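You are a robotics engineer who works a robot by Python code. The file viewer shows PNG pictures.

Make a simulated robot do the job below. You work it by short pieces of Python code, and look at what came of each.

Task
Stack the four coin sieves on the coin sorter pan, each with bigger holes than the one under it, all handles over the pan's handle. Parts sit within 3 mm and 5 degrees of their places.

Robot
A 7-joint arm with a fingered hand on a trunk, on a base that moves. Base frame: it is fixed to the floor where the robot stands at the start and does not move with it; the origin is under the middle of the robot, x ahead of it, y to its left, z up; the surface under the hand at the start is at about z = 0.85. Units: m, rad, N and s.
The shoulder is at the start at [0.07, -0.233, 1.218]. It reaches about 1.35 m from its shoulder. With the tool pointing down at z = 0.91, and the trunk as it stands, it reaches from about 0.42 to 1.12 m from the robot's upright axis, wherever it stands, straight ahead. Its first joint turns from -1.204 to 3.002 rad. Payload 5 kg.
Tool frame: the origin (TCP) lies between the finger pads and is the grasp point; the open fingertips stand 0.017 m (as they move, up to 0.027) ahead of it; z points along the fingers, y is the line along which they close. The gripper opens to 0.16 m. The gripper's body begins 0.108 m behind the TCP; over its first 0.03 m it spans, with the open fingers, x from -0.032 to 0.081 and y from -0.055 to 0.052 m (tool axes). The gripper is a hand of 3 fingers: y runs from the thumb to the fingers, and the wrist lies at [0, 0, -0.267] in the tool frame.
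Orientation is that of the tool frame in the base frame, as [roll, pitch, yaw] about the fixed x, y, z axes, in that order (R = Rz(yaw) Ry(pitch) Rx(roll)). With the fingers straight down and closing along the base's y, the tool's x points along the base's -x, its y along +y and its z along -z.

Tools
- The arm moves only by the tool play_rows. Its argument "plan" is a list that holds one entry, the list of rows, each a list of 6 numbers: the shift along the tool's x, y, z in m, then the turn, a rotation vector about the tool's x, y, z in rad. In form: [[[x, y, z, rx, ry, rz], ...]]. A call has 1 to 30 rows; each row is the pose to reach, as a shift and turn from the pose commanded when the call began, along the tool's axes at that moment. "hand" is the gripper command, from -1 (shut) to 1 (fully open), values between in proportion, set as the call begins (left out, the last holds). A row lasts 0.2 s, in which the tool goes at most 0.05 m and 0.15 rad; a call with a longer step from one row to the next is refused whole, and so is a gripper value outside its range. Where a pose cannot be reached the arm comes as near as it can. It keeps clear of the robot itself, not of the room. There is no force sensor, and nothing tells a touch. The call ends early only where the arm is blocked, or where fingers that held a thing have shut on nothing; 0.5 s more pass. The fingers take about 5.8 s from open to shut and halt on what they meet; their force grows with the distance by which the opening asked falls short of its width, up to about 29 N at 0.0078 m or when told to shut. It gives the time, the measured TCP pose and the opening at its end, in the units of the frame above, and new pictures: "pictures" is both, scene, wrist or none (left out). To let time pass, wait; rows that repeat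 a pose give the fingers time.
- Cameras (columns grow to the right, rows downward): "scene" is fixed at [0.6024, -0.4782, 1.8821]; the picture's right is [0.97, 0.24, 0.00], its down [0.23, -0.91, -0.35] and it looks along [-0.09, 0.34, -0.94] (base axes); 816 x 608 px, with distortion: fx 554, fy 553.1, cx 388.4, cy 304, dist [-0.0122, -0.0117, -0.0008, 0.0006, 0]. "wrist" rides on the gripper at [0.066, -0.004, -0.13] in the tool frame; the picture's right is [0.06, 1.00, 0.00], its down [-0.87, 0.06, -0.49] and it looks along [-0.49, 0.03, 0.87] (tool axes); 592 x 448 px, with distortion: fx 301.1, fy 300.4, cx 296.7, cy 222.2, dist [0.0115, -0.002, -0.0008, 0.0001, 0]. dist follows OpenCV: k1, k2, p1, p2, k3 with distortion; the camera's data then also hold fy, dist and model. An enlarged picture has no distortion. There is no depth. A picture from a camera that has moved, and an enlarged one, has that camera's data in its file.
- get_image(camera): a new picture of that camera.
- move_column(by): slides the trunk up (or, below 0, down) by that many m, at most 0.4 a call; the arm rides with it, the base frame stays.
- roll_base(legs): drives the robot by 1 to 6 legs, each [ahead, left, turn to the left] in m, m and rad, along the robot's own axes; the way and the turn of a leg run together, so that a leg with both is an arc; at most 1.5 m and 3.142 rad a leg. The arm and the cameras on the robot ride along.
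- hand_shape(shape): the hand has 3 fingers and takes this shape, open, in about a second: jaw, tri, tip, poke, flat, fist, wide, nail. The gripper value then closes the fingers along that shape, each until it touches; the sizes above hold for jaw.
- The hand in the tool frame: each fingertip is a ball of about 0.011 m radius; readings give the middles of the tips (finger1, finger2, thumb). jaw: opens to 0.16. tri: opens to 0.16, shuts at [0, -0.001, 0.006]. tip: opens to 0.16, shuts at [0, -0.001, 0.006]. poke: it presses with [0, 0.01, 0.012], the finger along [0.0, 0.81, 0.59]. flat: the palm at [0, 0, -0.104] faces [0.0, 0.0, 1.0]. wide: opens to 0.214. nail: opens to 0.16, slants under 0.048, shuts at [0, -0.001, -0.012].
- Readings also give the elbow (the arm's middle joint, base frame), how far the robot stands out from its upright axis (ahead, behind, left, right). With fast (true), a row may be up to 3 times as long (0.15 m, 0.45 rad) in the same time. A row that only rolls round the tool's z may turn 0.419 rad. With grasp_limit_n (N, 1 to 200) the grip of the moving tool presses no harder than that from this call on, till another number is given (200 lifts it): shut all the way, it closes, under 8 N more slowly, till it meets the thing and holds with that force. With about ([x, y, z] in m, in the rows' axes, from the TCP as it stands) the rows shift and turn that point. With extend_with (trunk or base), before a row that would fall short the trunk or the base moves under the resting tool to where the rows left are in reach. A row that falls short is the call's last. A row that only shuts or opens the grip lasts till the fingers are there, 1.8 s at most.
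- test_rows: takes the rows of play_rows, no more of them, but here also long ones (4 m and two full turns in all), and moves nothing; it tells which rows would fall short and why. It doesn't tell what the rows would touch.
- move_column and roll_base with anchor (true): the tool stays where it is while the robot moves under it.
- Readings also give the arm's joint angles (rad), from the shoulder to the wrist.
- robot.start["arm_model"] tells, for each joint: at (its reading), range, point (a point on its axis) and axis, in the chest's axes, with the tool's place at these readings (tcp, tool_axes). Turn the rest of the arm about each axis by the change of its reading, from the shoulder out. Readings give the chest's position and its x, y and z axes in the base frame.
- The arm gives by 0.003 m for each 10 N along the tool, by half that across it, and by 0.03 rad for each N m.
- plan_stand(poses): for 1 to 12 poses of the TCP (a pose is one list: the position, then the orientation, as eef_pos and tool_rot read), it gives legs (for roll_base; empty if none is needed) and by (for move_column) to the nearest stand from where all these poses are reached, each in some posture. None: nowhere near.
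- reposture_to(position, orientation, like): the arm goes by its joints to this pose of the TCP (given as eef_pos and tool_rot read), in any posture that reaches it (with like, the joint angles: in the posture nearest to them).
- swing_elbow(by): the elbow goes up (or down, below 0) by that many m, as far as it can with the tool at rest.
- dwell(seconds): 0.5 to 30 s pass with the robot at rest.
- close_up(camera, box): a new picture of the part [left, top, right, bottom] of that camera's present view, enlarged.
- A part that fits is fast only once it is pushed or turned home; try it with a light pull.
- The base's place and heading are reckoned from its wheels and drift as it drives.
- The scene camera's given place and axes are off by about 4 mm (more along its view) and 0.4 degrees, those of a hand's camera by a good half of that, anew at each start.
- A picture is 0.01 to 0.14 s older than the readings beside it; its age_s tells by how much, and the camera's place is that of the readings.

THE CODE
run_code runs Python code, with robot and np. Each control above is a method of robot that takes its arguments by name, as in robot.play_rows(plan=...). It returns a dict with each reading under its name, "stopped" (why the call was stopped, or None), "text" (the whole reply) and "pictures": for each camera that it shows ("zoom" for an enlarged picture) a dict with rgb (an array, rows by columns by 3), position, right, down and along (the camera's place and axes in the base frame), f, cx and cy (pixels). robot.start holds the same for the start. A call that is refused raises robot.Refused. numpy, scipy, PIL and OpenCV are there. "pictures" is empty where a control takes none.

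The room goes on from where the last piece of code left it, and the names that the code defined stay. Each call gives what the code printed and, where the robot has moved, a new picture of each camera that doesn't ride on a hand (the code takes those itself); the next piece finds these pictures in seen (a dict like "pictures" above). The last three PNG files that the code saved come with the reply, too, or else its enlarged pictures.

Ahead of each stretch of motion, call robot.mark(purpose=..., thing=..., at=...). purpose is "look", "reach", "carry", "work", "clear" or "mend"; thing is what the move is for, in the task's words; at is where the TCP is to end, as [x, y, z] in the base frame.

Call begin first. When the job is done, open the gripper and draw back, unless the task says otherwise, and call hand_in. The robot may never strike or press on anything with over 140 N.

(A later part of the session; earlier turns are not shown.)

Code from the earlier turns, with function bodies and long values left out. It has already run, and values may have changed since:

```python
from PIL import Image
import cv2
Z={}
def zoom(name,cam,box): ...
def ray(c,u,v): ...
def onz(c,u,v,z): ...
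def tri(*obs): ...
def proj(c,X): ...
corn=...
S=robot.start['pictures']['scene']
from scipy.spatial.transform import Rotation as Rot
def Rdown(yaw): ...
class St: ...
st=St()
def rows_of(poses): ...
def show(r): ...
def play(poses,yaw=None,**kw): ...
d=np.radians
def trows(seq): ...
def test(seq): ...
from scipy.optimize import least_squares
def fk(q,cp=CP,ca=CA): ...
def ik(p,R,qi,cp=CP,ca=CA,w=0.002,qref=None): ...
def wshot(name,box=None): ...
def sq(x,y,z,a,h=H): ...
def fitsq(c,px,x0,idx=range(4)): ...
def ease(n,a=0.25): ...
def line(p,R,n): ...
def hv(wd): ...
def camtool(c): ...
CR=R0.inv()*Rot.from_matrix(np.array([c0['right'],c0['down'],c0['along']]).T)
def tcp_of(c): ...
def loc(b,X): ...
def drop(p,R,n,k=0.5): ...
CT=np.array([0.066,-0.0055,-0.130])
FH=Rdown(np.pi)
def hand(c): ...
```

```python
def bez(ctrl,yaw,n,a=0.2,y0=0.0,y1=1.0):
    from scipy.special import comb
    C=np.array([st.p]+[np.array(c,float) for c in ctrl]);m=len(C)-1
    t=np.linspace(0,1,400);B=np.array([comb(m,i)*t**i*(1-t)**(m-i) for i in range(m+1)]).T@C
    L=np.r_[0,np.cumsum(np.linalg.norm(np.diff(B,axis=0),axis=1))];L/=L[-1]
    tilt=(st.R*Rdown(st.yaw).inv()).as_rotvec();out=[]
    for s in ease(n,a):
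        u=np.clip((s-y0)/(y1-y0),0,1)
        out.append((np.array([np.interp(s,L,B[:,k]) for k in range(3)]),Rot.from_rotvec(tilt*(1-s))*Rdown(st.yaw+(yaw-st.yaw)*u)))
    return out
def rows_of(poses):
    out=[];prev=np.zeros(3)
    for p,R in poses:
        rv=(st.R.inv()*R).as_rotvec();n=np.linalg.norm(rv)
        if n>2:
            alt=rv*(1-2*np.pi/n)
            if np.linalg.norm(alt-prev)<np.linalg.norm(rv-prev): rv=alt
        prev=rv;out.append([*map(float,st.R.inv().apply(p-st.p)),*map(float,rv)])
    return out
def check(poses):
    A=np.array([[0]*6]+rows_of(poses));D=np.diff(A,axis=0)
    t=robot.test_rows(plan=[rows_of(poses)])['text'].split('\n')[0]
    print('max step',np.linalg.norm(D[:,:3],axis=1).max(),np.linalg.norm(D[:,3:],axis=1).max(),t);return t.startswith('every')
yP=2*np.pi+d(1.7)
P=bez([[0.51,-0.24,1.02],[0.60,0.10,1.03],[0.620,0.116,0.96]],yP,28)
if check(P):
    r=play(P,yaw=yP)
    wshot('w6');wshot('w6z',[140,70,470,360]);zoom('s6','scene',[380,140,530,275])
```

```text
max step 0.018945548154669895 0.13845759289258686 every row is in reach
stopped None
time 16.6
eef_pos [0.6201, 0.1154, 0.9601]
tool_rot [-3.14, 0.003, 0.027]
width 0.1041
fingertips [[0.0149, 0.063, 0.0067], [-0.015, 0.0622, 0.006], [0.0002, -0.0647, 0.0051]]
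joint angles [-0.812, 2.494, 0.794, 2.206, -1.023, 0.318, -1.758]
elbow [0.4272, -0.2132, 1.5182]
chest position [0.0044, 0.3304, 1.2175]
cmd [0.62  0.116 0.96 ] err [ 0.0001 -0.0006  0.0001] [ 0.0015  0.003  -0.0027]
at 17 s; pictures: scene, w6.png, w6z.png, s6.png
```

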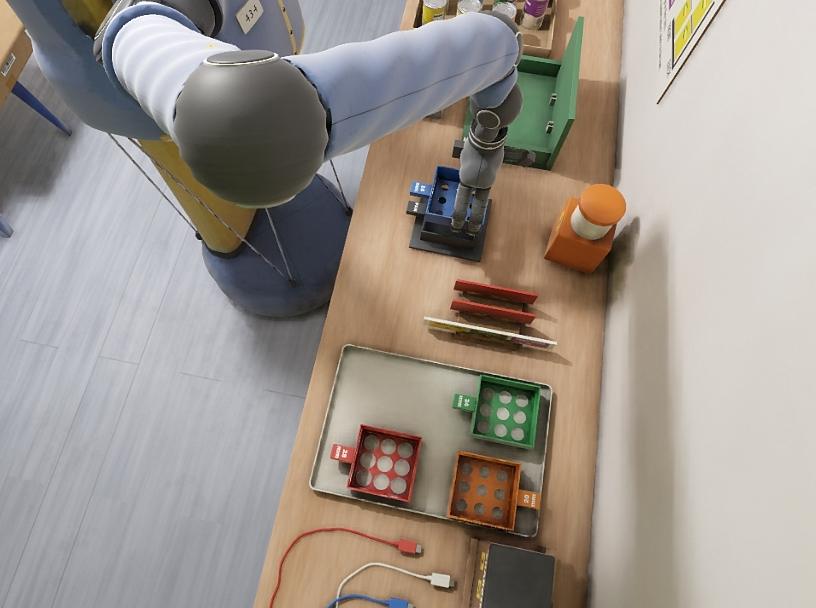

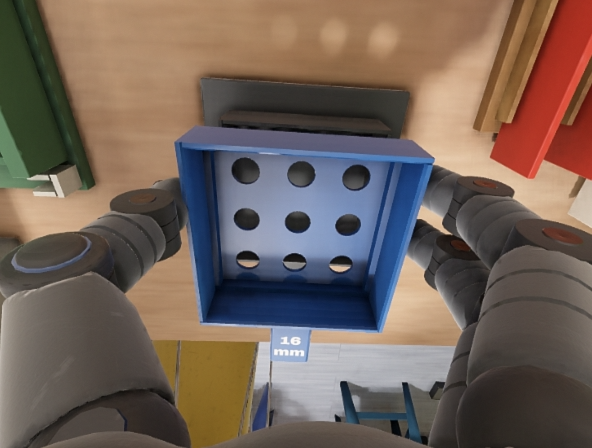

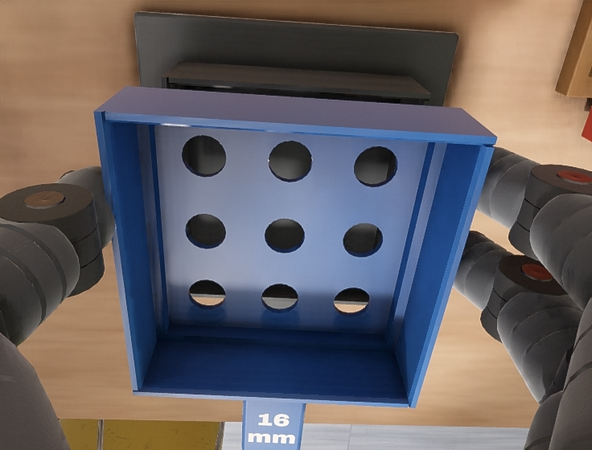

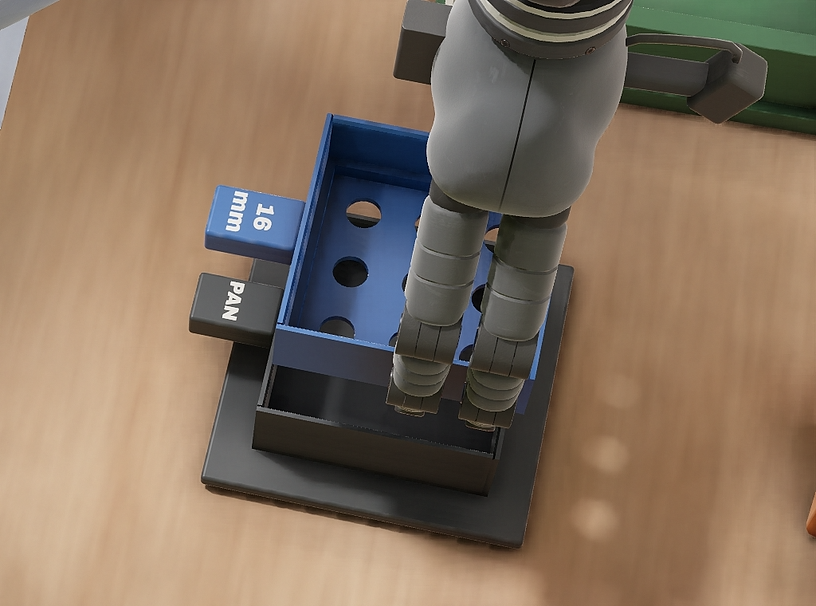

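```python
def gam(a,g=0.55): return (255*(a/255.)**g).astype(np.uint8)
def crops(items,fn='o.png',r=20,k=8,g=0.6,cols=4):
    T=[]
    for nm,(u,v) in items:
        a=np.pad(Z[nm]['rgb'],((r,r+1),(r,r+1),(0,0)));iu,iv=int(round(u)),int(round(v))
        t=cv2.resize(gam(a[iv:iv+2*r+1,iu:iu+2*r+1],g),None,fx=k,fy=k,interpolation=cv2.INTER_CUBIC)
        cu,cv_=int((r+.5+u-iu)*k),int((r+.5+v-iv)*k)
        for j in range(-15,16,5):
            cv2.circle(t,(cu+j*k,cv_),2 if j==0 else 1,(255,255,0) if j else (255,0,255),-1);cv2.circle(t,(cu,cv_+j*k),2 if j==0 else 1,(255,255,0) if j else (255,0,255),-1)
        cv2.putText(t,f'{nm} {u:.1f},{v:.1f}',(3,14),0,0.5,(0,255,0),1);t[:,0]=255;t[0]=255;T.append(t)
    while len(T)%cols:T.append(np.zeros_like(T[0]))
    Image.fromarray(np.vstack([np.hstack(T[i:i+cols]) for i in range(0,len(T),cols)])).save(fn)
z=wshot('w6n',[165,40,445,200]);Image.fromarray(cv2.resize(gam(z['rgb']),None,fx=2,fy=2,interpolation=cv2.INTER_CUBIC)).save('w6n.png')
crops([('w6z',p) for p in [(93.5,111),(133,395),(414,408),(498,137),(126,86),(462,108),(162,77),(431,93)]]+[('s6',p) for p in [(276,329),(328,113),(271,362),(524,413),(256,412),(501,461),(252,448),(487,494)]])
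```

```text
at 17 s; pictures: w6n.png, o.png
```

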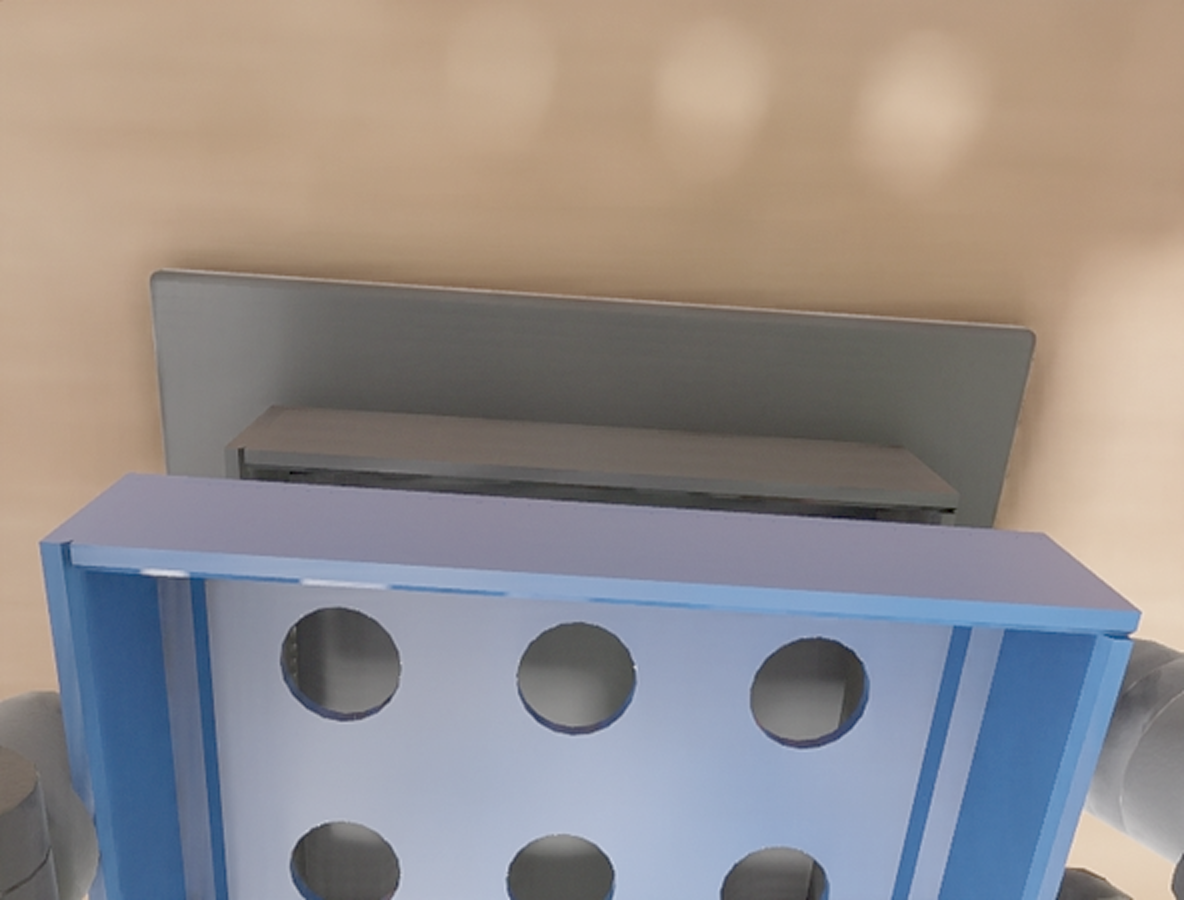

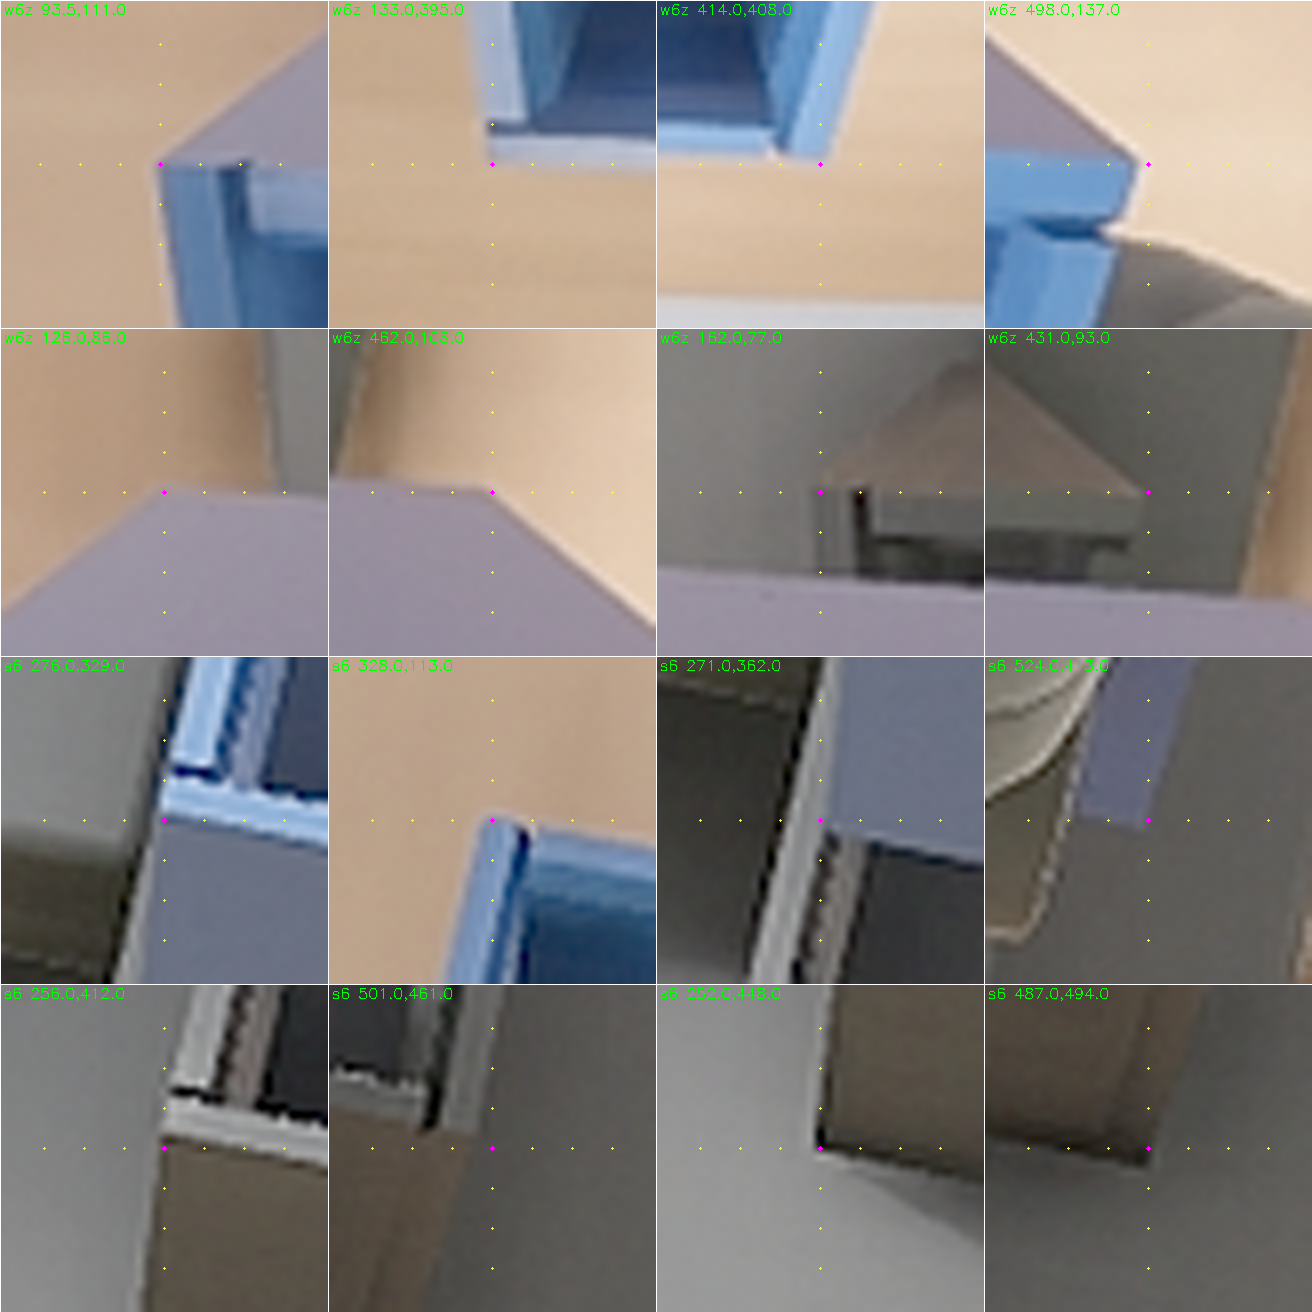

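```python
H=0.054
SG=np.array([[-1,-1],[1,-1],[1,1],[-1,1]])
def pts6(x,keys,hw):
    L=np.array([[*(SG[i]*H),-hw*lo] for i,lo in keys])
    return x[:3]+Rot.from_euler('xyz',x[3:6]).apply(L)
def fit6(obs,x0,hw=None,level=False,name='',hw0=0.03):
    # obs: (cam, corner, low, px)
    def un(v):
        x=np.array(v[:6]);
        if level:x[3:5]=0
        return x,(v[6] if hw is None else hw)
    def f(v):
        x,h=un(v);return np.concatenate([proj(c,pts6(x,[(i,lo)],h))[0]-px for c,i,lo,px in obs]+[1e-3*v[3:5],[1e-3*(v[6]-hw0)]])
    s=least_squares(f,np.r_[x0[:3],0,0,x0[3],hw0],x_scale=0.01);x,h=un(s.x)
    print(name,'rim',x[:3],'rpy',np.degrees(x[3:]).round(2),'hw',round(h,4),'res',np.abs(s.fun).max().round(2));return x,h
def bottom(x,h): return x[:3]+Rot.from_euler('xyz',x[3:]).apply([0,0,-h])
# wrist view, hand turned half round: picture corners TL,BL,BR,TR are world corners 2,3,0,1
c=Z['w6z']
xs,hs=fit6([(c,2,0,(93,111)),(c,3,0,(132.5,394.5)),(c,0,0,(414.7,407.3)),(c,1,0,(496.8,136.5)),(c,2,1,(125.3,85.3)),(c,1,1,(461,107.5))],[.6,.11,.96,0],name='sieve')
xp,hp=fit6([(c,2,0,(161,76.3)),(c,1,0,(430.7,93.3)),(c,2,1,(179.5,61)),(c,1,1,(410,76))],[.6,.11,.89,0],level=True,name='pan')
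print('wrist offset',xp[:3]-bottom(xs,hs))
c=Z['s6']
xs2,_=fit6([(c,0,0,(275.3,328)),(c,3,0,(327,112.3)),(c,0,1,(271,363)),(c,1,1,(523.5,414))],[.6,.11,.96,0],hw=hs,level=True,name='sieve scene')
xp2,_=fit6([(c,0,0,(255.5,410.3)),(c,1,0,(499.3,459.3)),(c,0,1,(251.5,448.3)),(c,1,1,(487,496))]+[(Z['pan'],i,0,corn['pan'][i]) for i in range(4)],[.6,.11,.89,0],level=True,name='pan scene')
print('scene offset',xp2[:3]-bottom(xs2,hs))
```

```text
sieve rim [0.5954 0.1113 0.9661] rpy [ 0.13 -0.85  1.48] hw 0.0294 res 0.26
pan rim [0.5916 0.1091 0.8978] rpy [0.   0.   1.68] hw 0.0364 res 0.32
wrist offset [-0.0043 -0.0023 -0.0389]
sieve scene rim [0.5951 0.0957 0.9849] rpy [0.   0.   1.13] hw 0.0294 res 0.41
pan scene rim [0.5911 0.0937 0.9157] rpy [0.   0.   1.29] hw 0.0362 res 0.72
scene offset [-0.004  -0.002  -0.0397]
at 17 s; pictures: none, as the robot has not moved
```

```python
def aim(xs,hs,off,dyaw,gap,tcp):
    Rs=Rot.from_euler('xyz',xs[3:]);dR=Rot.from_euler('z',xs[5]+dyaw)*Rs.inv()
    B=bottom(xs,hs);newt=B+np.array(off)+[0,0,gap]+dR.apply(tcp-B)
    return st.p+(newt-tcp),dR*st.R
p,R=aim(xs,hs,[-0.0042,-0.0022,-0.039],d(0.2),0.011,np.array(st.last['eef_pos']))
print(p)
robot.mark(purpose='carry',thing='16 mm coin sieve (blue)',at=(p-[0,0,0.011]).tolist())
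r=play(drop(p,R,5,0.7),yaw=st.yaw+d(0.2))
wshot('w7z',[140,70,470,360]);zoom('s7','scene',[380,140,530,275]);
```

```text
[0.6161 0.1139 0.9316]
stopped None
time 17.8
eef_pos [0.6172, 0.1137, 0.9318]
tool_rot [3.14, 0.017, 0.032]
width 0.1041
fingertips [[0.0149, 0.063, 0.0067], [-0.015, 0.0622, 0.006], [0.0002, -0.0647, 0.0051]]
joint angles [-0.848, 2.503, 0.775, 2.208, -1.002, 0.286, -1.761]
elbow [0.4371, -0.2102, 1.5051]
chest position [0.0046, 0.3305, 1.2175]
cmd [0.6161 0.1139 0.9316] err [ 0.0011 -0.0002  0.0002] [ 0.0005  0.0021 -0.0011]
at 18 s; pictures: scene, w7z.png, s7.png
```

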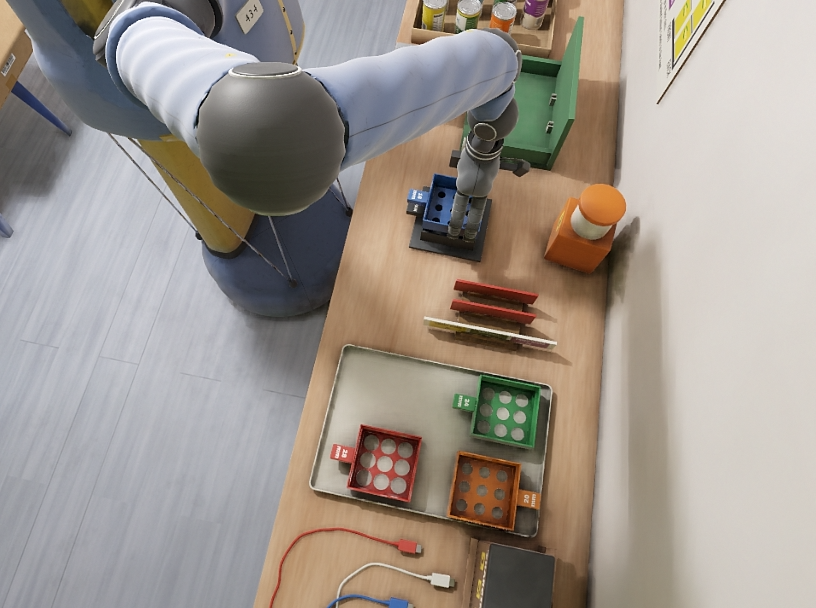

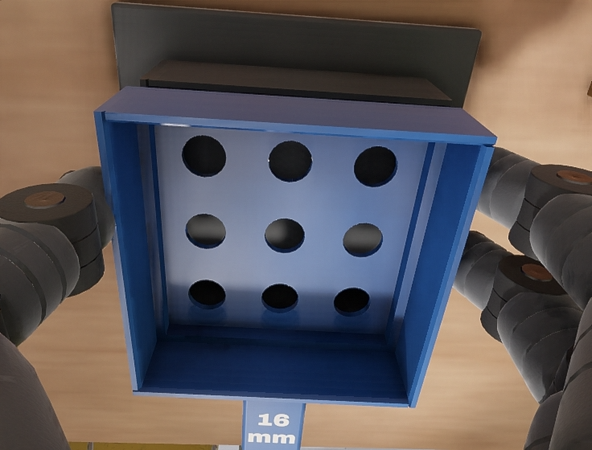

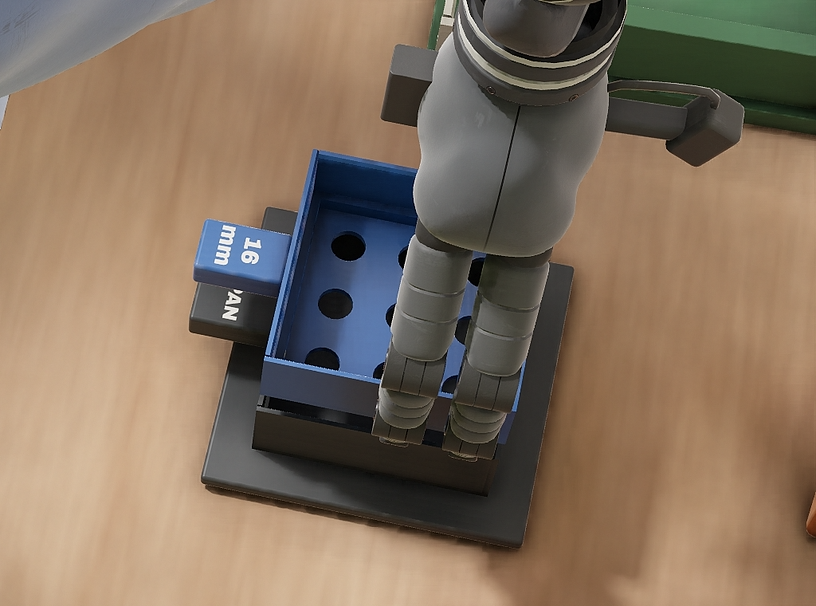

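```python
crops([('w7z',p) for p in [(140,78),(452,99),(165,61),(423,77)]]+[('s7',p) for p in [(263,361),(313,149),(260,394),(508,444)]],g=0.5)
```

```text
at 18 s; pictures: o.png
```

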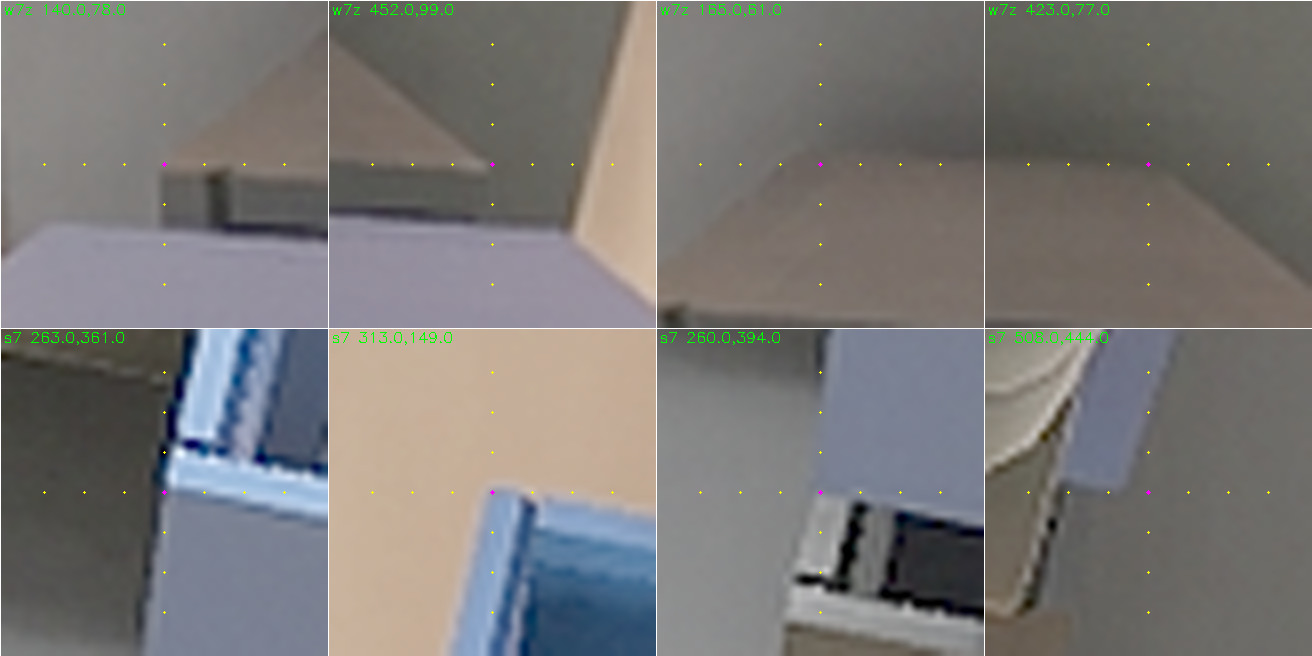

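```python
c=Z['w7z']
xs,hs=fit6([(c,2,0,(93,111)),(c,3,0,(132.5,394.5)),(c,0,0,(414.7,407.3)),(c,1,0,(496.8,136.5)),(c,2,1,(125.3,85.3)),(c,1,1,(461,107.5))],[.6,.11,.96,0],name='sieve')
xp,hp=fit6([(c,2,0,(139.3,78.6)),(c,1,0,(452,99.8)),(c,2,1,(162,59.3)),(c,1,1,(425,77.3))],[.6,.11,.89,0],level=True,name='pan')
o1=xp[:3]-bottom(xs,hs);print('wrist offset',o1)
c=Z['s7']
xs2,_=fit6([(c,0,0,(263.2,360.5)),(c,3,0,(312.3,148)),(c,0,1,(259.3,394)),(c,1,1,(505,443.8))],[.6,.11,.96,0],hw=hs,level=True,name='sieve scene')
o2=xp2[:3]-bottom(xs2,hs);print('scene offset',o2)
if np.abs(o1[:2]).max()<0.002 and abs(o1[2]+0.011)<0.003:
    p=st.p+o1+[0,0,-0.0005]
    r=play(drop(p,Rot.from_euler('z',xp[5]-xs[5])*st.R,4,0.4),yaw=st.yaw+xp[5]-xs[5])
    wshot('w8z',[140,70,470,360]);zoom('s8','scene',[380,140,530,275]);
```

```text
sieve rim [0.5928 0.11   0.9377] rpy [-0.01  0.01  1.74] hw 0.0294 res 0.27
pan rim [0.5924 0.109  0.8961] rpy [0.   0.   1.68] hw 0.0359 res 0.46
wrist offset [-0.0003 -0.0009 -0.0122]
sieve scene rim [0.5914 0.0946 0.9584] rpy [0.   0.   1.33] hw 0.0294 res 0.28
scene offset [-0.0003 -0.0009 -0.0133]
stopped None
time 19.0
eef_pos [0.6156, 0.1129, 0.9192]
tool_rot [-3.141, 0.017, 0.032]
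width 0.1037
fingertips [[0.0149, 0.063, 0.0067], [-0.015, 0.0622, 0.006], [0.0002, -0.0647, 0.0051]]
joint angles [-0.874, 2.498, 0.775, 2.206, -1.0, 0.26, -1.763]
elbow [0.4427, -0.2169, 1.495]
chest position [0.0057, 0.3305, 1.2168]
cmd [0.6158 0.113  0.9189] err [-0.0002 -0.0001  0.0003] [ 0.0027  0.0022 -0.0001]
at 19 s; pictures: scene, w8z.png, s8.png
```

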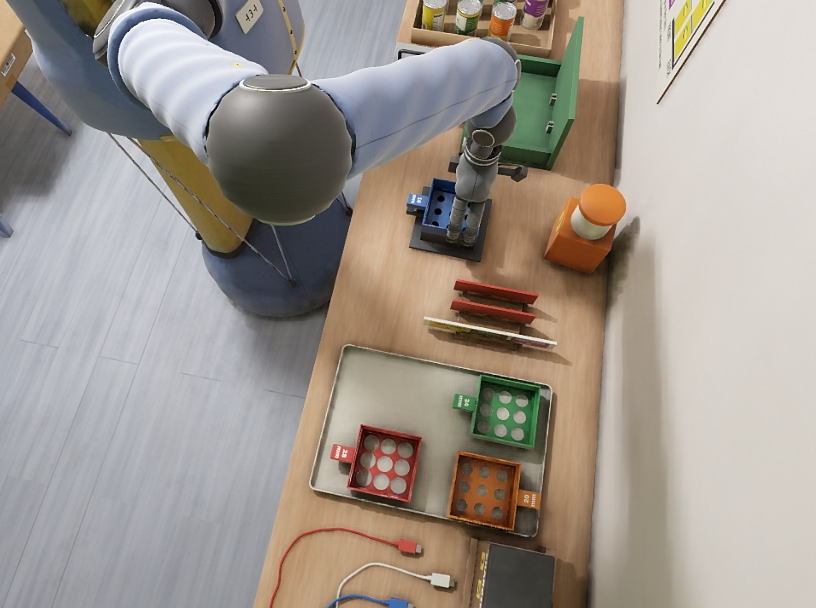

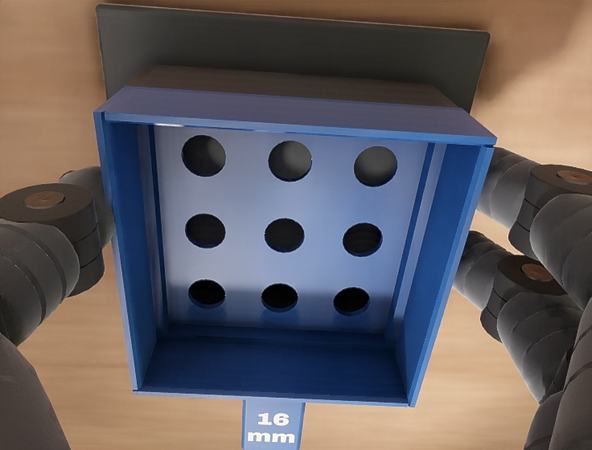

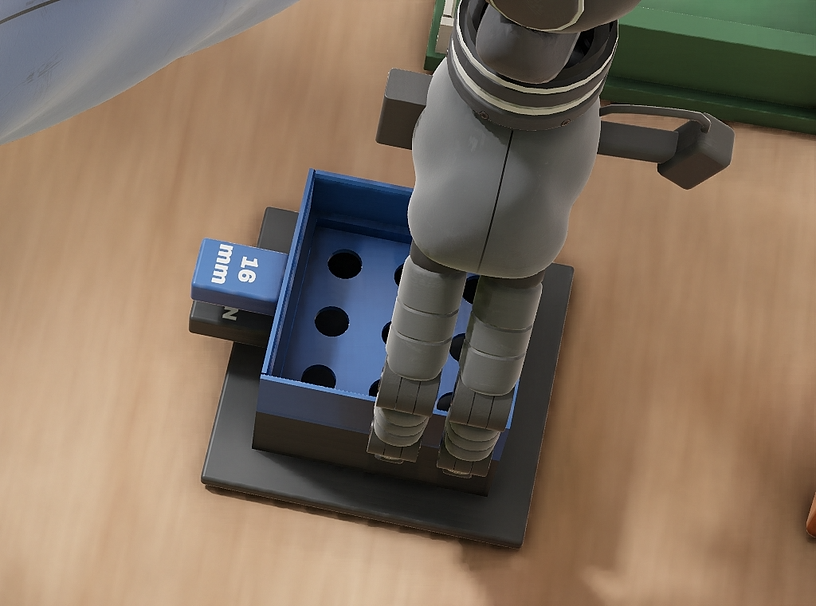

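```python
seatB=(st.p.copy(),st.R)
robot.mark(purpose='clear',thing='16 mm coin sieve (blue)',at=(st.p+[0,0,0.05]).tolist())
r=play([(st.p,st.R)],hand=hv(0.121))
wshot('w9z',[140,70,470,360])
# orange from the scene offset relative to blue (sizes rescaled to 0.108)
k=0.108/0.1095
dB=np.array([0.7524-0.5217,-0.4039+0.2735])*k;a=d(0.4);dB=np.array([[np.cos(a),-np.sin(a)],[np.sin(a),np.cos(a)]])@dB
pO=np.r_[np.array([0.527,-0.2635])+dB,0.935];print(pO)
def path(pts,yaw,n,a=0.2,y0=0.0,y1=1.0,rad=0.04,zw=2.0):
    # polyline with rounded corners; vertical travel is slowed by zw
    C=[st.p]+[np.array(p,float) for p in pts];B=[C[0]]
    for i in range(1,len(C)-1):
        u=C[i-1]-C[i];v=C[i+1]-C[i];ri=rad[i-1] if np.ndim(rad) else (rad,rad)
        A=C[i]+u/np.linalg.norm(u)*min(ri[0],np.linalg.norm(u));E=C[i]+v/np.linalg.norm(v)*min(ri[1],np.linalg.norm(v))
        for t in np.linspace(0,1,30):B.append((1-t)**2*A+2*t*(1-t)*C[i]+t*t*E)
    B=np.array(B+[C[-1]]);L=np.r_[0,np.cumsum(np.linalg.norm(np.diff(B,axis=0)*[1,1,zw],axis=1)+1e-9)];L/=L[-1]
    tilt=(st.R*Rdown(st.yaw).inv()).as_rotvec();out=[]
    for s in ease(n,a):
        u=np.clip((s-y0)/(y1-y0),0,1)
        out.append((np.array([np.interp(s,L,B[:,k]) for k in range(3)]),Rot.from_rotvec(tilt*(1-u))*Rdown(st.yaw+(yaw-st.yaw)*u)))
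    return out
yO=2*np.pi+d(3.0)
P=path([[*st.p[:2],1.0],[*pO[:2],0.99],pO],yO,24,y0=0.15,rad=[(0.045,0.09),(0.1,0.05)])
if r['width']>0.115 and check(P):
    robot.mark(purpose='reach',thing='20 mm coin sieve (orange)',at=[float(pO[0]),float(pO[1]),0.886])
    r=play(P,yaw=yO)
    wshot('w10');wshot('w10z',[110,40,470,313]);zoom('s10','scene',[390,170,520,275])
```

```text
stopped None
time 20.4
eef_pos [0.6156, 0.1126, 0.9189]
tool_rot [-3.141, 0.017, 0.032]
width 0.1209
fingertips [[0.0144, 0.0702, 0.0064], [-0.015, 0.0697, 0.0067], [-0.0004, -0.0728, 0.0056]]
joint angles [-0.874, 2.498, 0.773, 2.206, -1.0, 0.26, -1.765]
elbow [0.4442, -0.2135, 1.4953]
chest position [0.0057, 0.3304, 1.2168]
cmd [0.6158 0.113  0.9189] err [-0.0002 -0.0004 -0.    ] [ 0.0027  0.0022 -0.0001]
[ 0.7554 -0.3905  0.935 ]
max step 0.03766694567232087 0.001546645909584844 every row is in reach
stopped None
time 25.6
eef_pos [0.7561, -0.3895, 0.9354]
tool_rot [3.135, 0.0, 0.056]
width 0.12
fingertips [[0.0144, 0.0682, 0.0071], [-0.015, 0.0697, 0.0067], [-0.0004, -0.0728, 0.0056]]
joint angles [-0.77, 2.22, 0.33, 1.422, -1.086, 0.511, -2.855]
elbow [0.3364, -0.3404, 1.4437]
chest position [0.006, 0.3292, 1.216]
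cmd [ 0.7554 -0.3905  0.935 ] err [0.0007 0.001  0.0004] [-0.0066 -0.0004  0.0036]
at 26 s; pictures: scene, w10.png, w10z.png, s10.png
```

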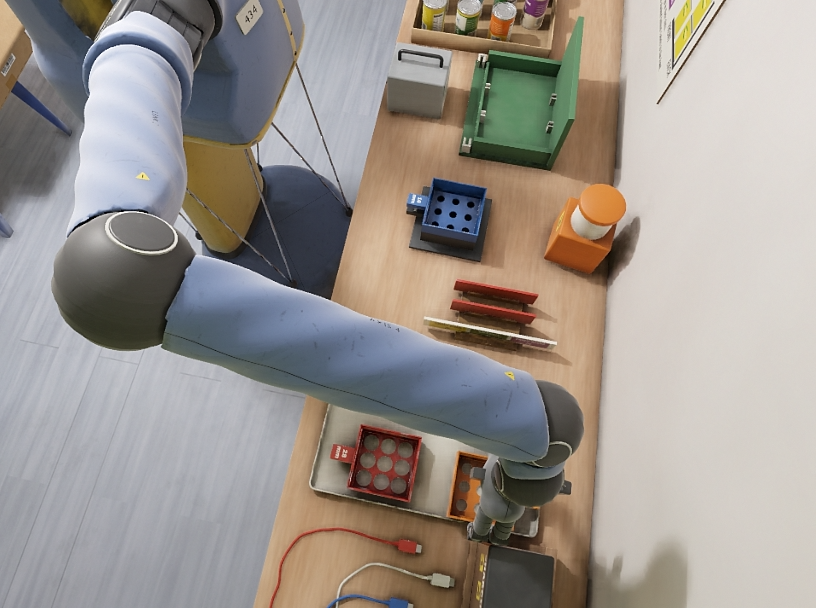

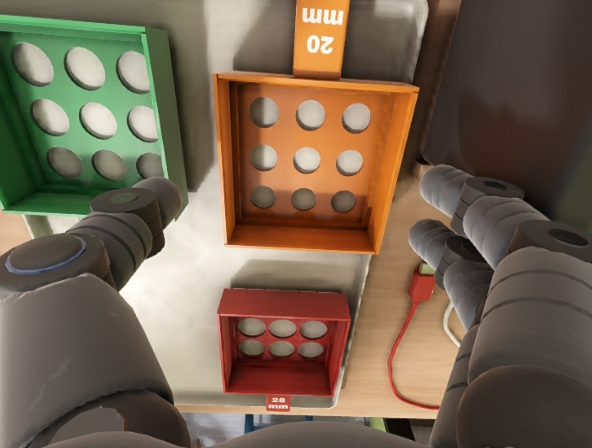

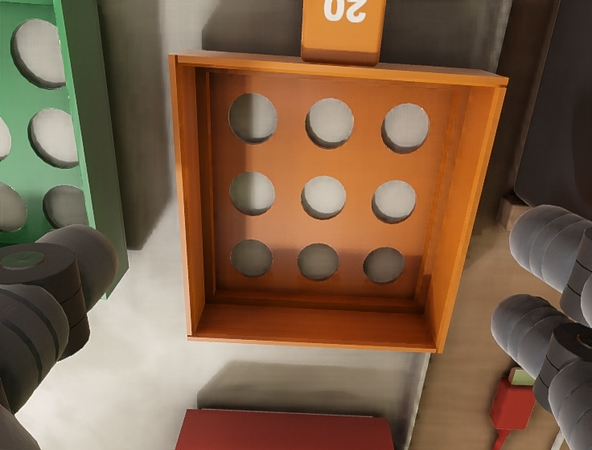

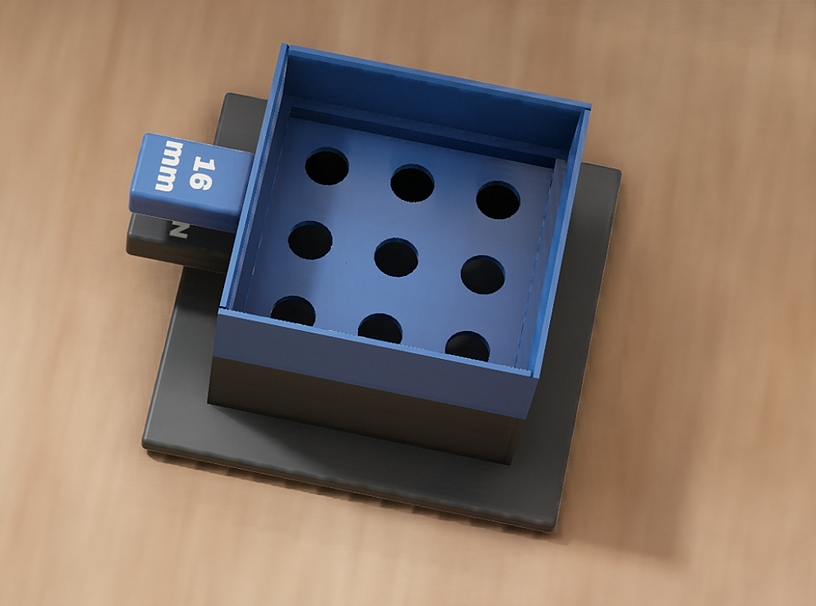

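```python
c=Z['w10z'];ch=hand(c)
px=[(167.5,54),(187,341),(442,353),(509,78)]
ho,_=fit6([(ch,i,0,p) for i,p in enumerate(px)],[0,0,-.04,0],hw=0.0294,name='orange in hand')
xo,_=fit6([(c,(i+2)%4,0,p) for i,p in enumerate(px)],[.75,-.39,.89,0],hw=0.0294,level=True,name='orange')
print(tcp_of(c)[0],tcp_of(c)[1].as_euler('xyz'))
bo=np.r_[xo[:3],xo[5]]
print('green rim outer',[loc(bo,onz(c,u,v,xo[2])) for u,v in [(65,10),(95,222)]],loc(bo,onz(Z['w10'],146,27,xo[2])))
print('charger top',tri((S,490,545),(Z['w0'],342,364)),tri((S,554,556),(Z['w0'],341,426)))
for zz in (0.86,0.88,0.9,0.92): print(zz,loc(bo,onz(Z['w10'],422,155,zz)),loc(bo,onz(Z['w10'],458,5,zz)))
zoom('s10b','scene',[440,480,590,600]);z=wshot('w10c',[380,0,592,200]);Image.fromarray(gam(z['rgb'])).save('w10c.png')
crops([('w10z',p) for p in px+[(65,10),(95,222)]])
```

```text
orange in hand rim [ 0.0003  0.0062 -0.0427] rpy [-0.43  0.31 -0.02] hw 0.0294 res 0.12
orange rim [ 0.756  -0.3983  0.8915] rpy [0.   0.   3.04] hw 0.0294 res 0.56
[ 0.7559 -0.392   0.9343] [ 3.1379 -0.0015  0.053 ]
green rim outer [array([0.064 , 0.0839, 0.    ]), array([-0.0033,  0.0847,  0.    ])] [0.0716 0.084  0.    ]
charger top (array([ 0.7686, -0.4786,  0.9261]), [0.00866916973746041, 0.008669169737460555]) (array([ 0.8576, -0.4721,  0.9723]), [0.006472230730023546, 0.0064722307300237245])
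0.86 [ 0.0096 -0.0793 -0.0315] [ 0.0938 -0.0762 -0.0315]
0.88 [ 0.0151 -0.0703 -0.0115] [ 0.0911 -0.0675 -0.0115]
0.9 [ 0.0206 -0.0614  0.0085] [ 0.0884 -0.0589  0.0085]
0.92 [ 0.0261 -0.0524  0.0285] [ 0.0857 -0.0502  0.0285]
at 26 s; pictures: s10b.png, w10c.png, o.png
```

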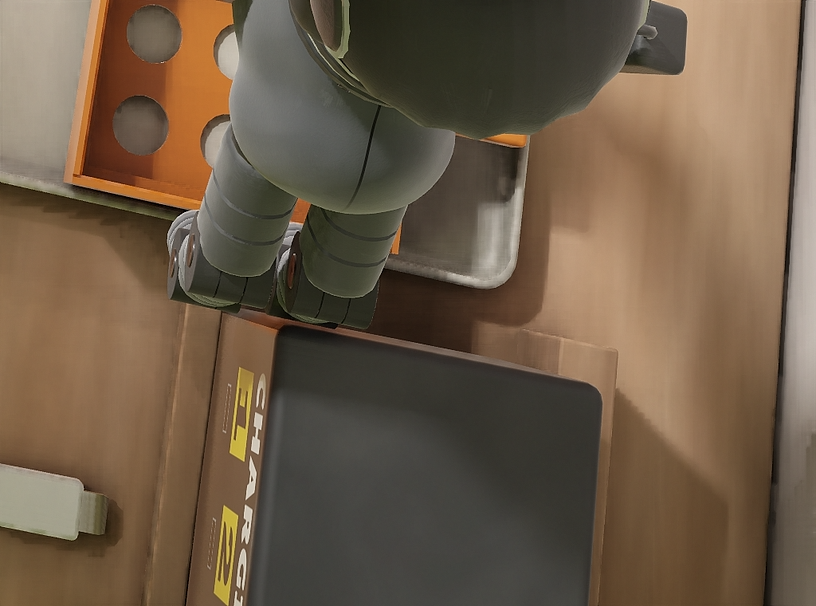

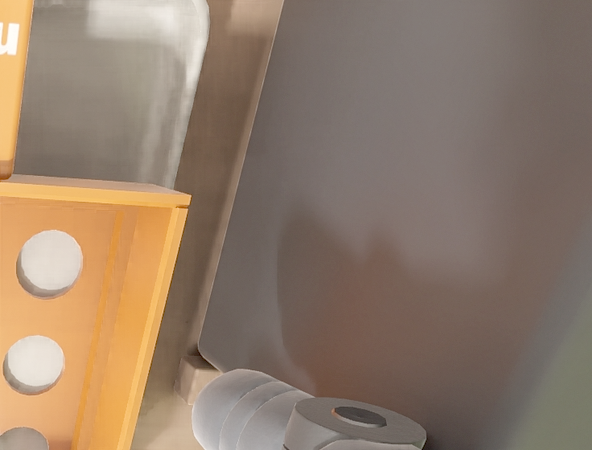

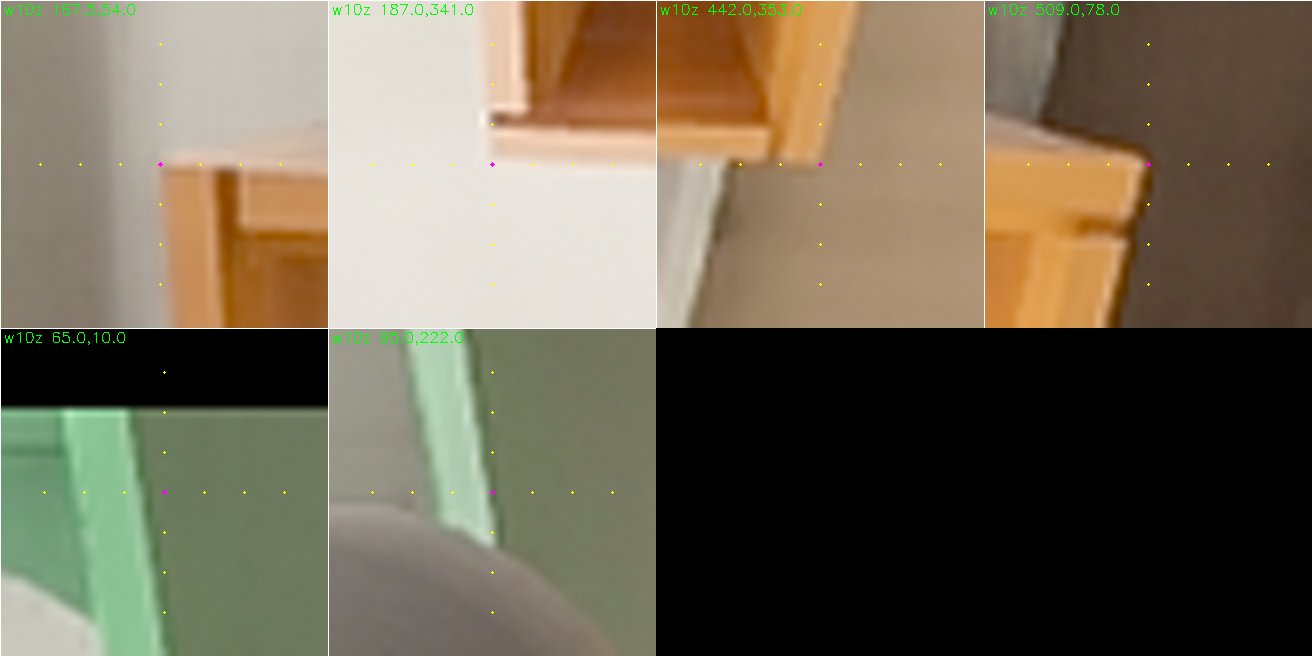

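```python
cur=robot.get_image(camera='scene')['pictures']['scene']
A=S['rgb'][525:608,455:575];B=cur['rgb'][525:608,455:575]
Image.fromarray(cv2.resize(np.hstack([A,B]),None,fx=5,fy=5,interpolation=cv2.INTER_CUBIC)).save('o.png')
def shift(a,b):
    M=np.eye(2,3,dtype=np.float32)
    cc,M=cv2.findTransformECC(cv2.cvtColor(a,cv2.COLOR_RGB2GRAY).astype(np.float32),cv2.cvtColor(b,cv2.COLOR_RGB2GRAY).astype(np.float32),M,cv2.MOTION_TRANSLATION);return M[:,2],cc
print(shift(S['rgb'][550:606,470:570],cur['rgb'][550:606,470:570]))
xos,_=fit6([(Z['orange'],i,0,corn['orange'][i]) for i in range(4)],[.75,-.4,.9,0],hw=0.0294,level=True,name='orange scene')
bs=np.r_[xos[:3],xos[5]]
for dz in (0.05,0.06,0.07,0.08): print(dz,'front top',loc(bs,onz(Z['s10b'],274,350,xos[2]+dz)),'side top',loc(bs,onz(Z['s10b'],420,346,xos[2]+dz)))
for dz in (-0.035,-0.03): print(dz,'front bottom',loc(bs,onz(Z['s10b'],221,325,xos[2]+dz)),'side bottom',loc(bs,onz(Z['s10b'],240,312,xos[2]+dz)),'board',loc(bs,onz(Z['s10b'],182,330,xos[2]+dz)))
print('finger edge',loc(bs,onz(Z['s10b'],377,300,xos[2]+0.062)),loc(bs,onz(Z['s10b'],368,329,xos[2]+0.062)))
print([loc(bo,onz(Z['w10c'],u,v,xo[2]-0.033)) for u,v in [(198,345),(222,372),(185,354)]])
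```

```text
(array([-0.4237,  0.5366], dtype=float32), 0.8742768453657713)
orange scene rim [ 0.7506 -0.4048  0.9089] rpy [0.   0.   2.64] hw 0.0294 res 0.88
0.05 front top [ 0.0095 -0.0898  0.05  ] side top [ 0.0534 -0.0797  0.05  ]
0.06 front top [ 0.0077 -0.0896  0.06  ] side top [ 0.0511 -0.0796  0.06  ]
0.07 front top [ 0.006  -0.0893  0.07  ] side top [ 0.0489 -0.0794  0.07  ]
0.08 front top [ 0.0042 -0.089   0.08  ] side top [ 0.0467 -0.0793  0.08  ]
-0.035 front bottom [ 0.0057 -0.0879 -0.035 ] side bottom [ 0.0114 -0.0826 -0.035 ] board [-0.0069 -0.092  -0.035 ]
-0.03 front bottom [ 0.0049 -0.0878 -0.03  ] side bottom [ 0.0106 -0.0825 -0.03  ] board [-0.0077 -0.0919 -0.03  ]
finger edge [ 0.0363 -0.0694  0.062 ] [ 0.0346 -0.078   0.062 ]
[array([ 0.01 , -0.08 , -0.033]), array([ 0.002 , -0.0899, -0.033 ]), array([ 0.007 , -0.0767, -0.033 ])]
at 26 s; pictures: o.png
```

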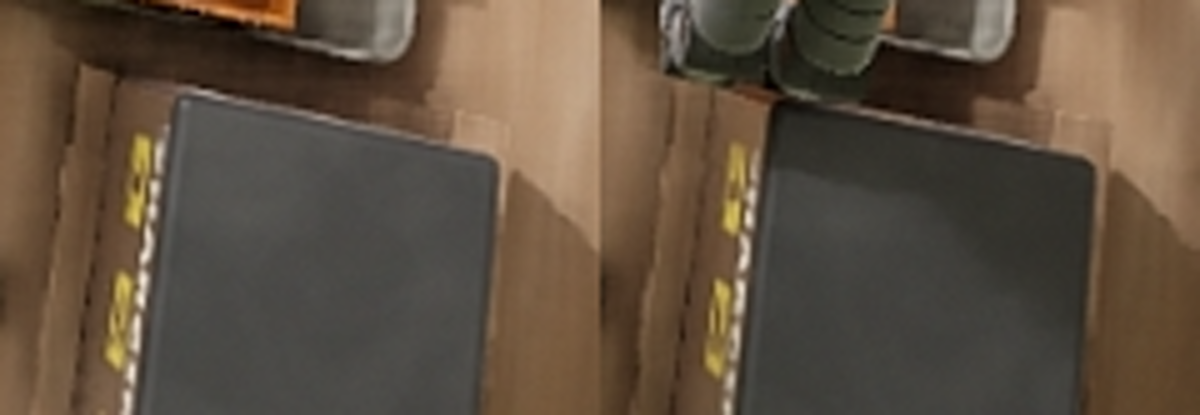

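```python
exo=np.array([np.cos(d(3)),np.sin(d(3)),0]);eyo=np.array([-exo[1],exo[0],0]);ez=np.array([0,0,1.])
p0=st.p.copy()
W=[(-0.003,0.003,0),(-0.011,0.005,0),(-0.021,0.005,-0.002),(-0.030,0.003,-0.006),(-0.033,-0.002,-0.012),(-0.033,-0.006,-0.018),(-0.033,-0.007,-0.021)]
P=[(p0+a*exo+b_*eyo+c_*ez,st.R) for a,b_,c_ in W]
robot.mark(purpose='mend',thing='20 mm coin sieve (orange)',at=P[-1][0].tolist())
r=play(P)
wshot('w11');wshot('w11z',[110,70,470,343]);zoom('s11','scene',[440,480,590,600]);
```

```text
stopped None
time 27.6
eef_pos [0.7238, -0.3994, 0.9144]
tool_rot [3.137, 0.0, 0.054]
width 0.122
fingertips [[0.0155, 0.0708, 0.0063], [-0.015, 0.0697, 0.0067], [-0.0004, -0.0728, 0.0056]]
joint angles [-0.728, 2.164, 0.29, 1.487, -1.073, 0.463, -2.854]
elbow [0.3126, -0.357, 1.4341]
chest position [0.0057, 0.3275, 1.2162]
cmd [ 0.7228 -0.3992  0.914 ] err [ 0.001  -0.0002  0.0004] [-0.0046 -0.0002  0.0016]
at 28 s; pictures: scene, w11.png, w11z.png, s11.png
```

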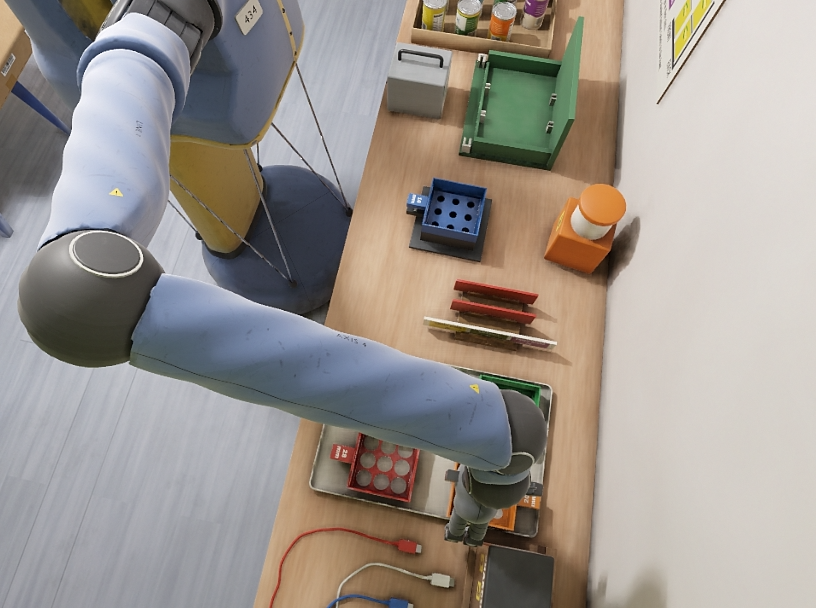

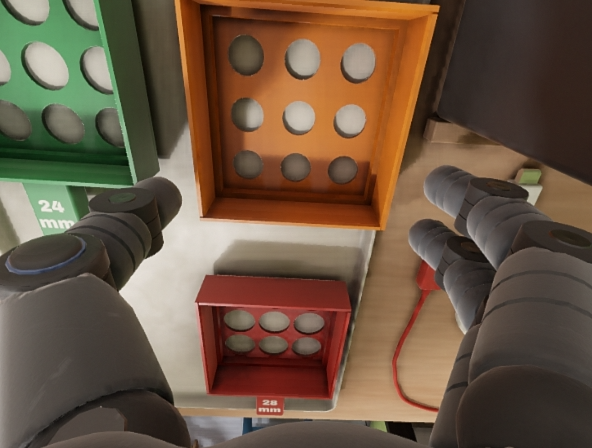

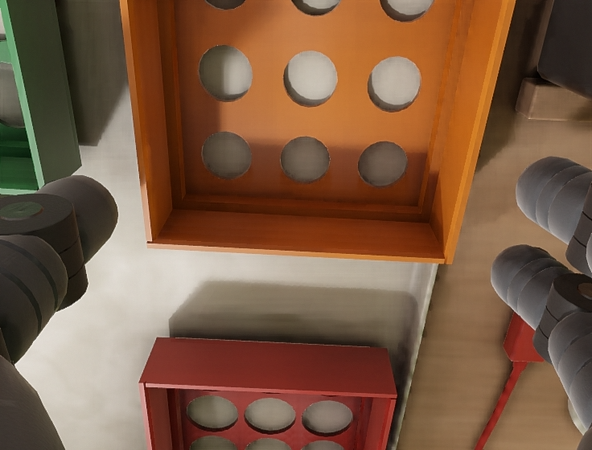

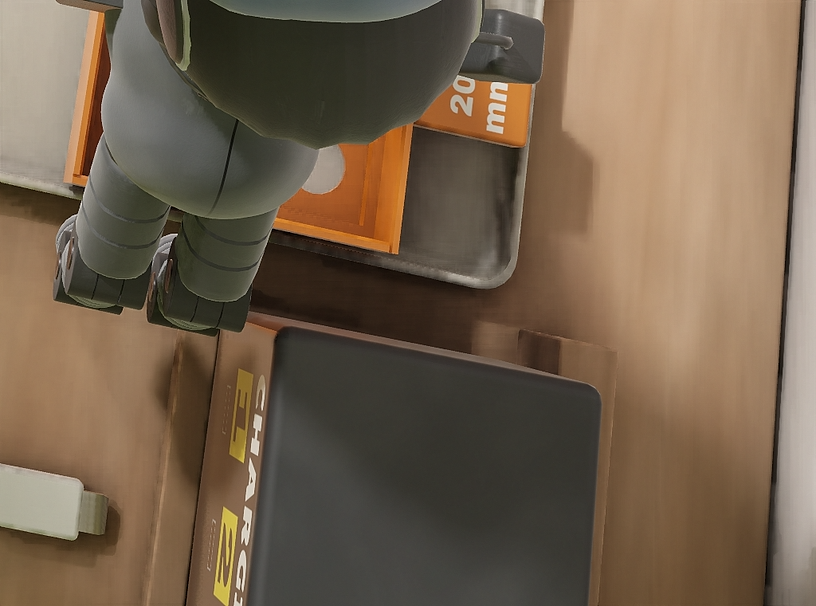

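```python
c=Z['w11'];ch=hand(c);cz=hand(Z['w11z'])
crops([('w11z',(146,247.5)),('w11z',(452,264.5)),('w11',(439,6)),('w11z',(120.5,10)),('w11z',(10,30)),('w11z',(42,170)),('w11z',(118,215)),('w11z',(490,275))])
def edge_fit(obs,edges,x0,tilt=None,name=''):
    # obs: (cam,corner,low,px); edges: (cam,cornerA,cornerB,low,px)
    def un(v):
        x=np.array(v)
        if tilt is not None:x[3:5]=tilt
        return x
    def f(v):
        x=un(v);out=[proj(c,pts6(x,[(i,lo)],0.0294))[0]-px for c,i,lo,px in obs]
        for c,i,j,lo,px in edges:
            A,B=proj(c,pts6(x,[(i,lo),(j,lo)],0.0294));t=(B-A)/np.linalg.norm(B-A);e=np.array(px)-A;out.append([t[0]*e[1]-t[1]*e[0]])
        return np.concatenate(out+[1e-3*v[3:5]])
    s=least_squares(f,np.r_[x0[:3],0,0,x0[3]],x_scale=0.01);x=un(s.x)
    print(name,'rim',x[:3],'rpy',np.degrees(x[3:]).round(2),'res',np.abs(s.fun).max().round(2));return x
ho=edge_fit([(cz,1,0,(146,247.5)),(cz,2,0,(452,264.5)),(ch,3,0,(439,6))],[(cz,0,1,0,(120.5,10))],[-.03,0,-.02,0],name='orange in hand')
print('green',onz(cz,10,30,ho[2]+0.0005),onz(cz,42,170,ho[2]+0.0005))
def ballfit(c,px,x0,rad):
    def f(X):
        o=[]
        for u,v in px:
            p,dd=ray(c,u,v);o.append(np.linalg.norm(np.cross(X[:3]-p,dd))-X[3])
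        return np.r_[o,X[2]-x0[2]]
    s=least_squares(f,np.r_[x0,rad],x_scale=0.01);return s.x
print('thumb',ballfit(hand(Z['w3t']),[(150,181),(230,208),(277,290),(262,366),(100,192)],[0,-0.076,-0.0046],0.012))
print('f1',ballfit(hand(Z['w3f']),[(240,140),(260,92),(320,62),(255,190)],[-.015,0.074,-0.0063],0.011))
print('f2',ballfit(hand(Z['w3f']),[(181,345),(205,292),(260,274),(200,390)],[.015,0.074,-0.0058],0.011))
```

```text
orange in hand rim [-0.0319 -0.0019 -0.0221] rpy [ 0.04 -0.36 -0.05] res 0.6
green [-0.046  -0.0872 -0.0216] [-0.0048 -0.0865 -0.0216]
thumb [ 0.0021 -0.0724 -0.0046  0.0116]
f1 [-0.0141  0.0738 -0.0063  0.0098]
f2 [ 0.0153  0.0735 -0.0058  0.0095]
at 28 s; pictures: o.png
```

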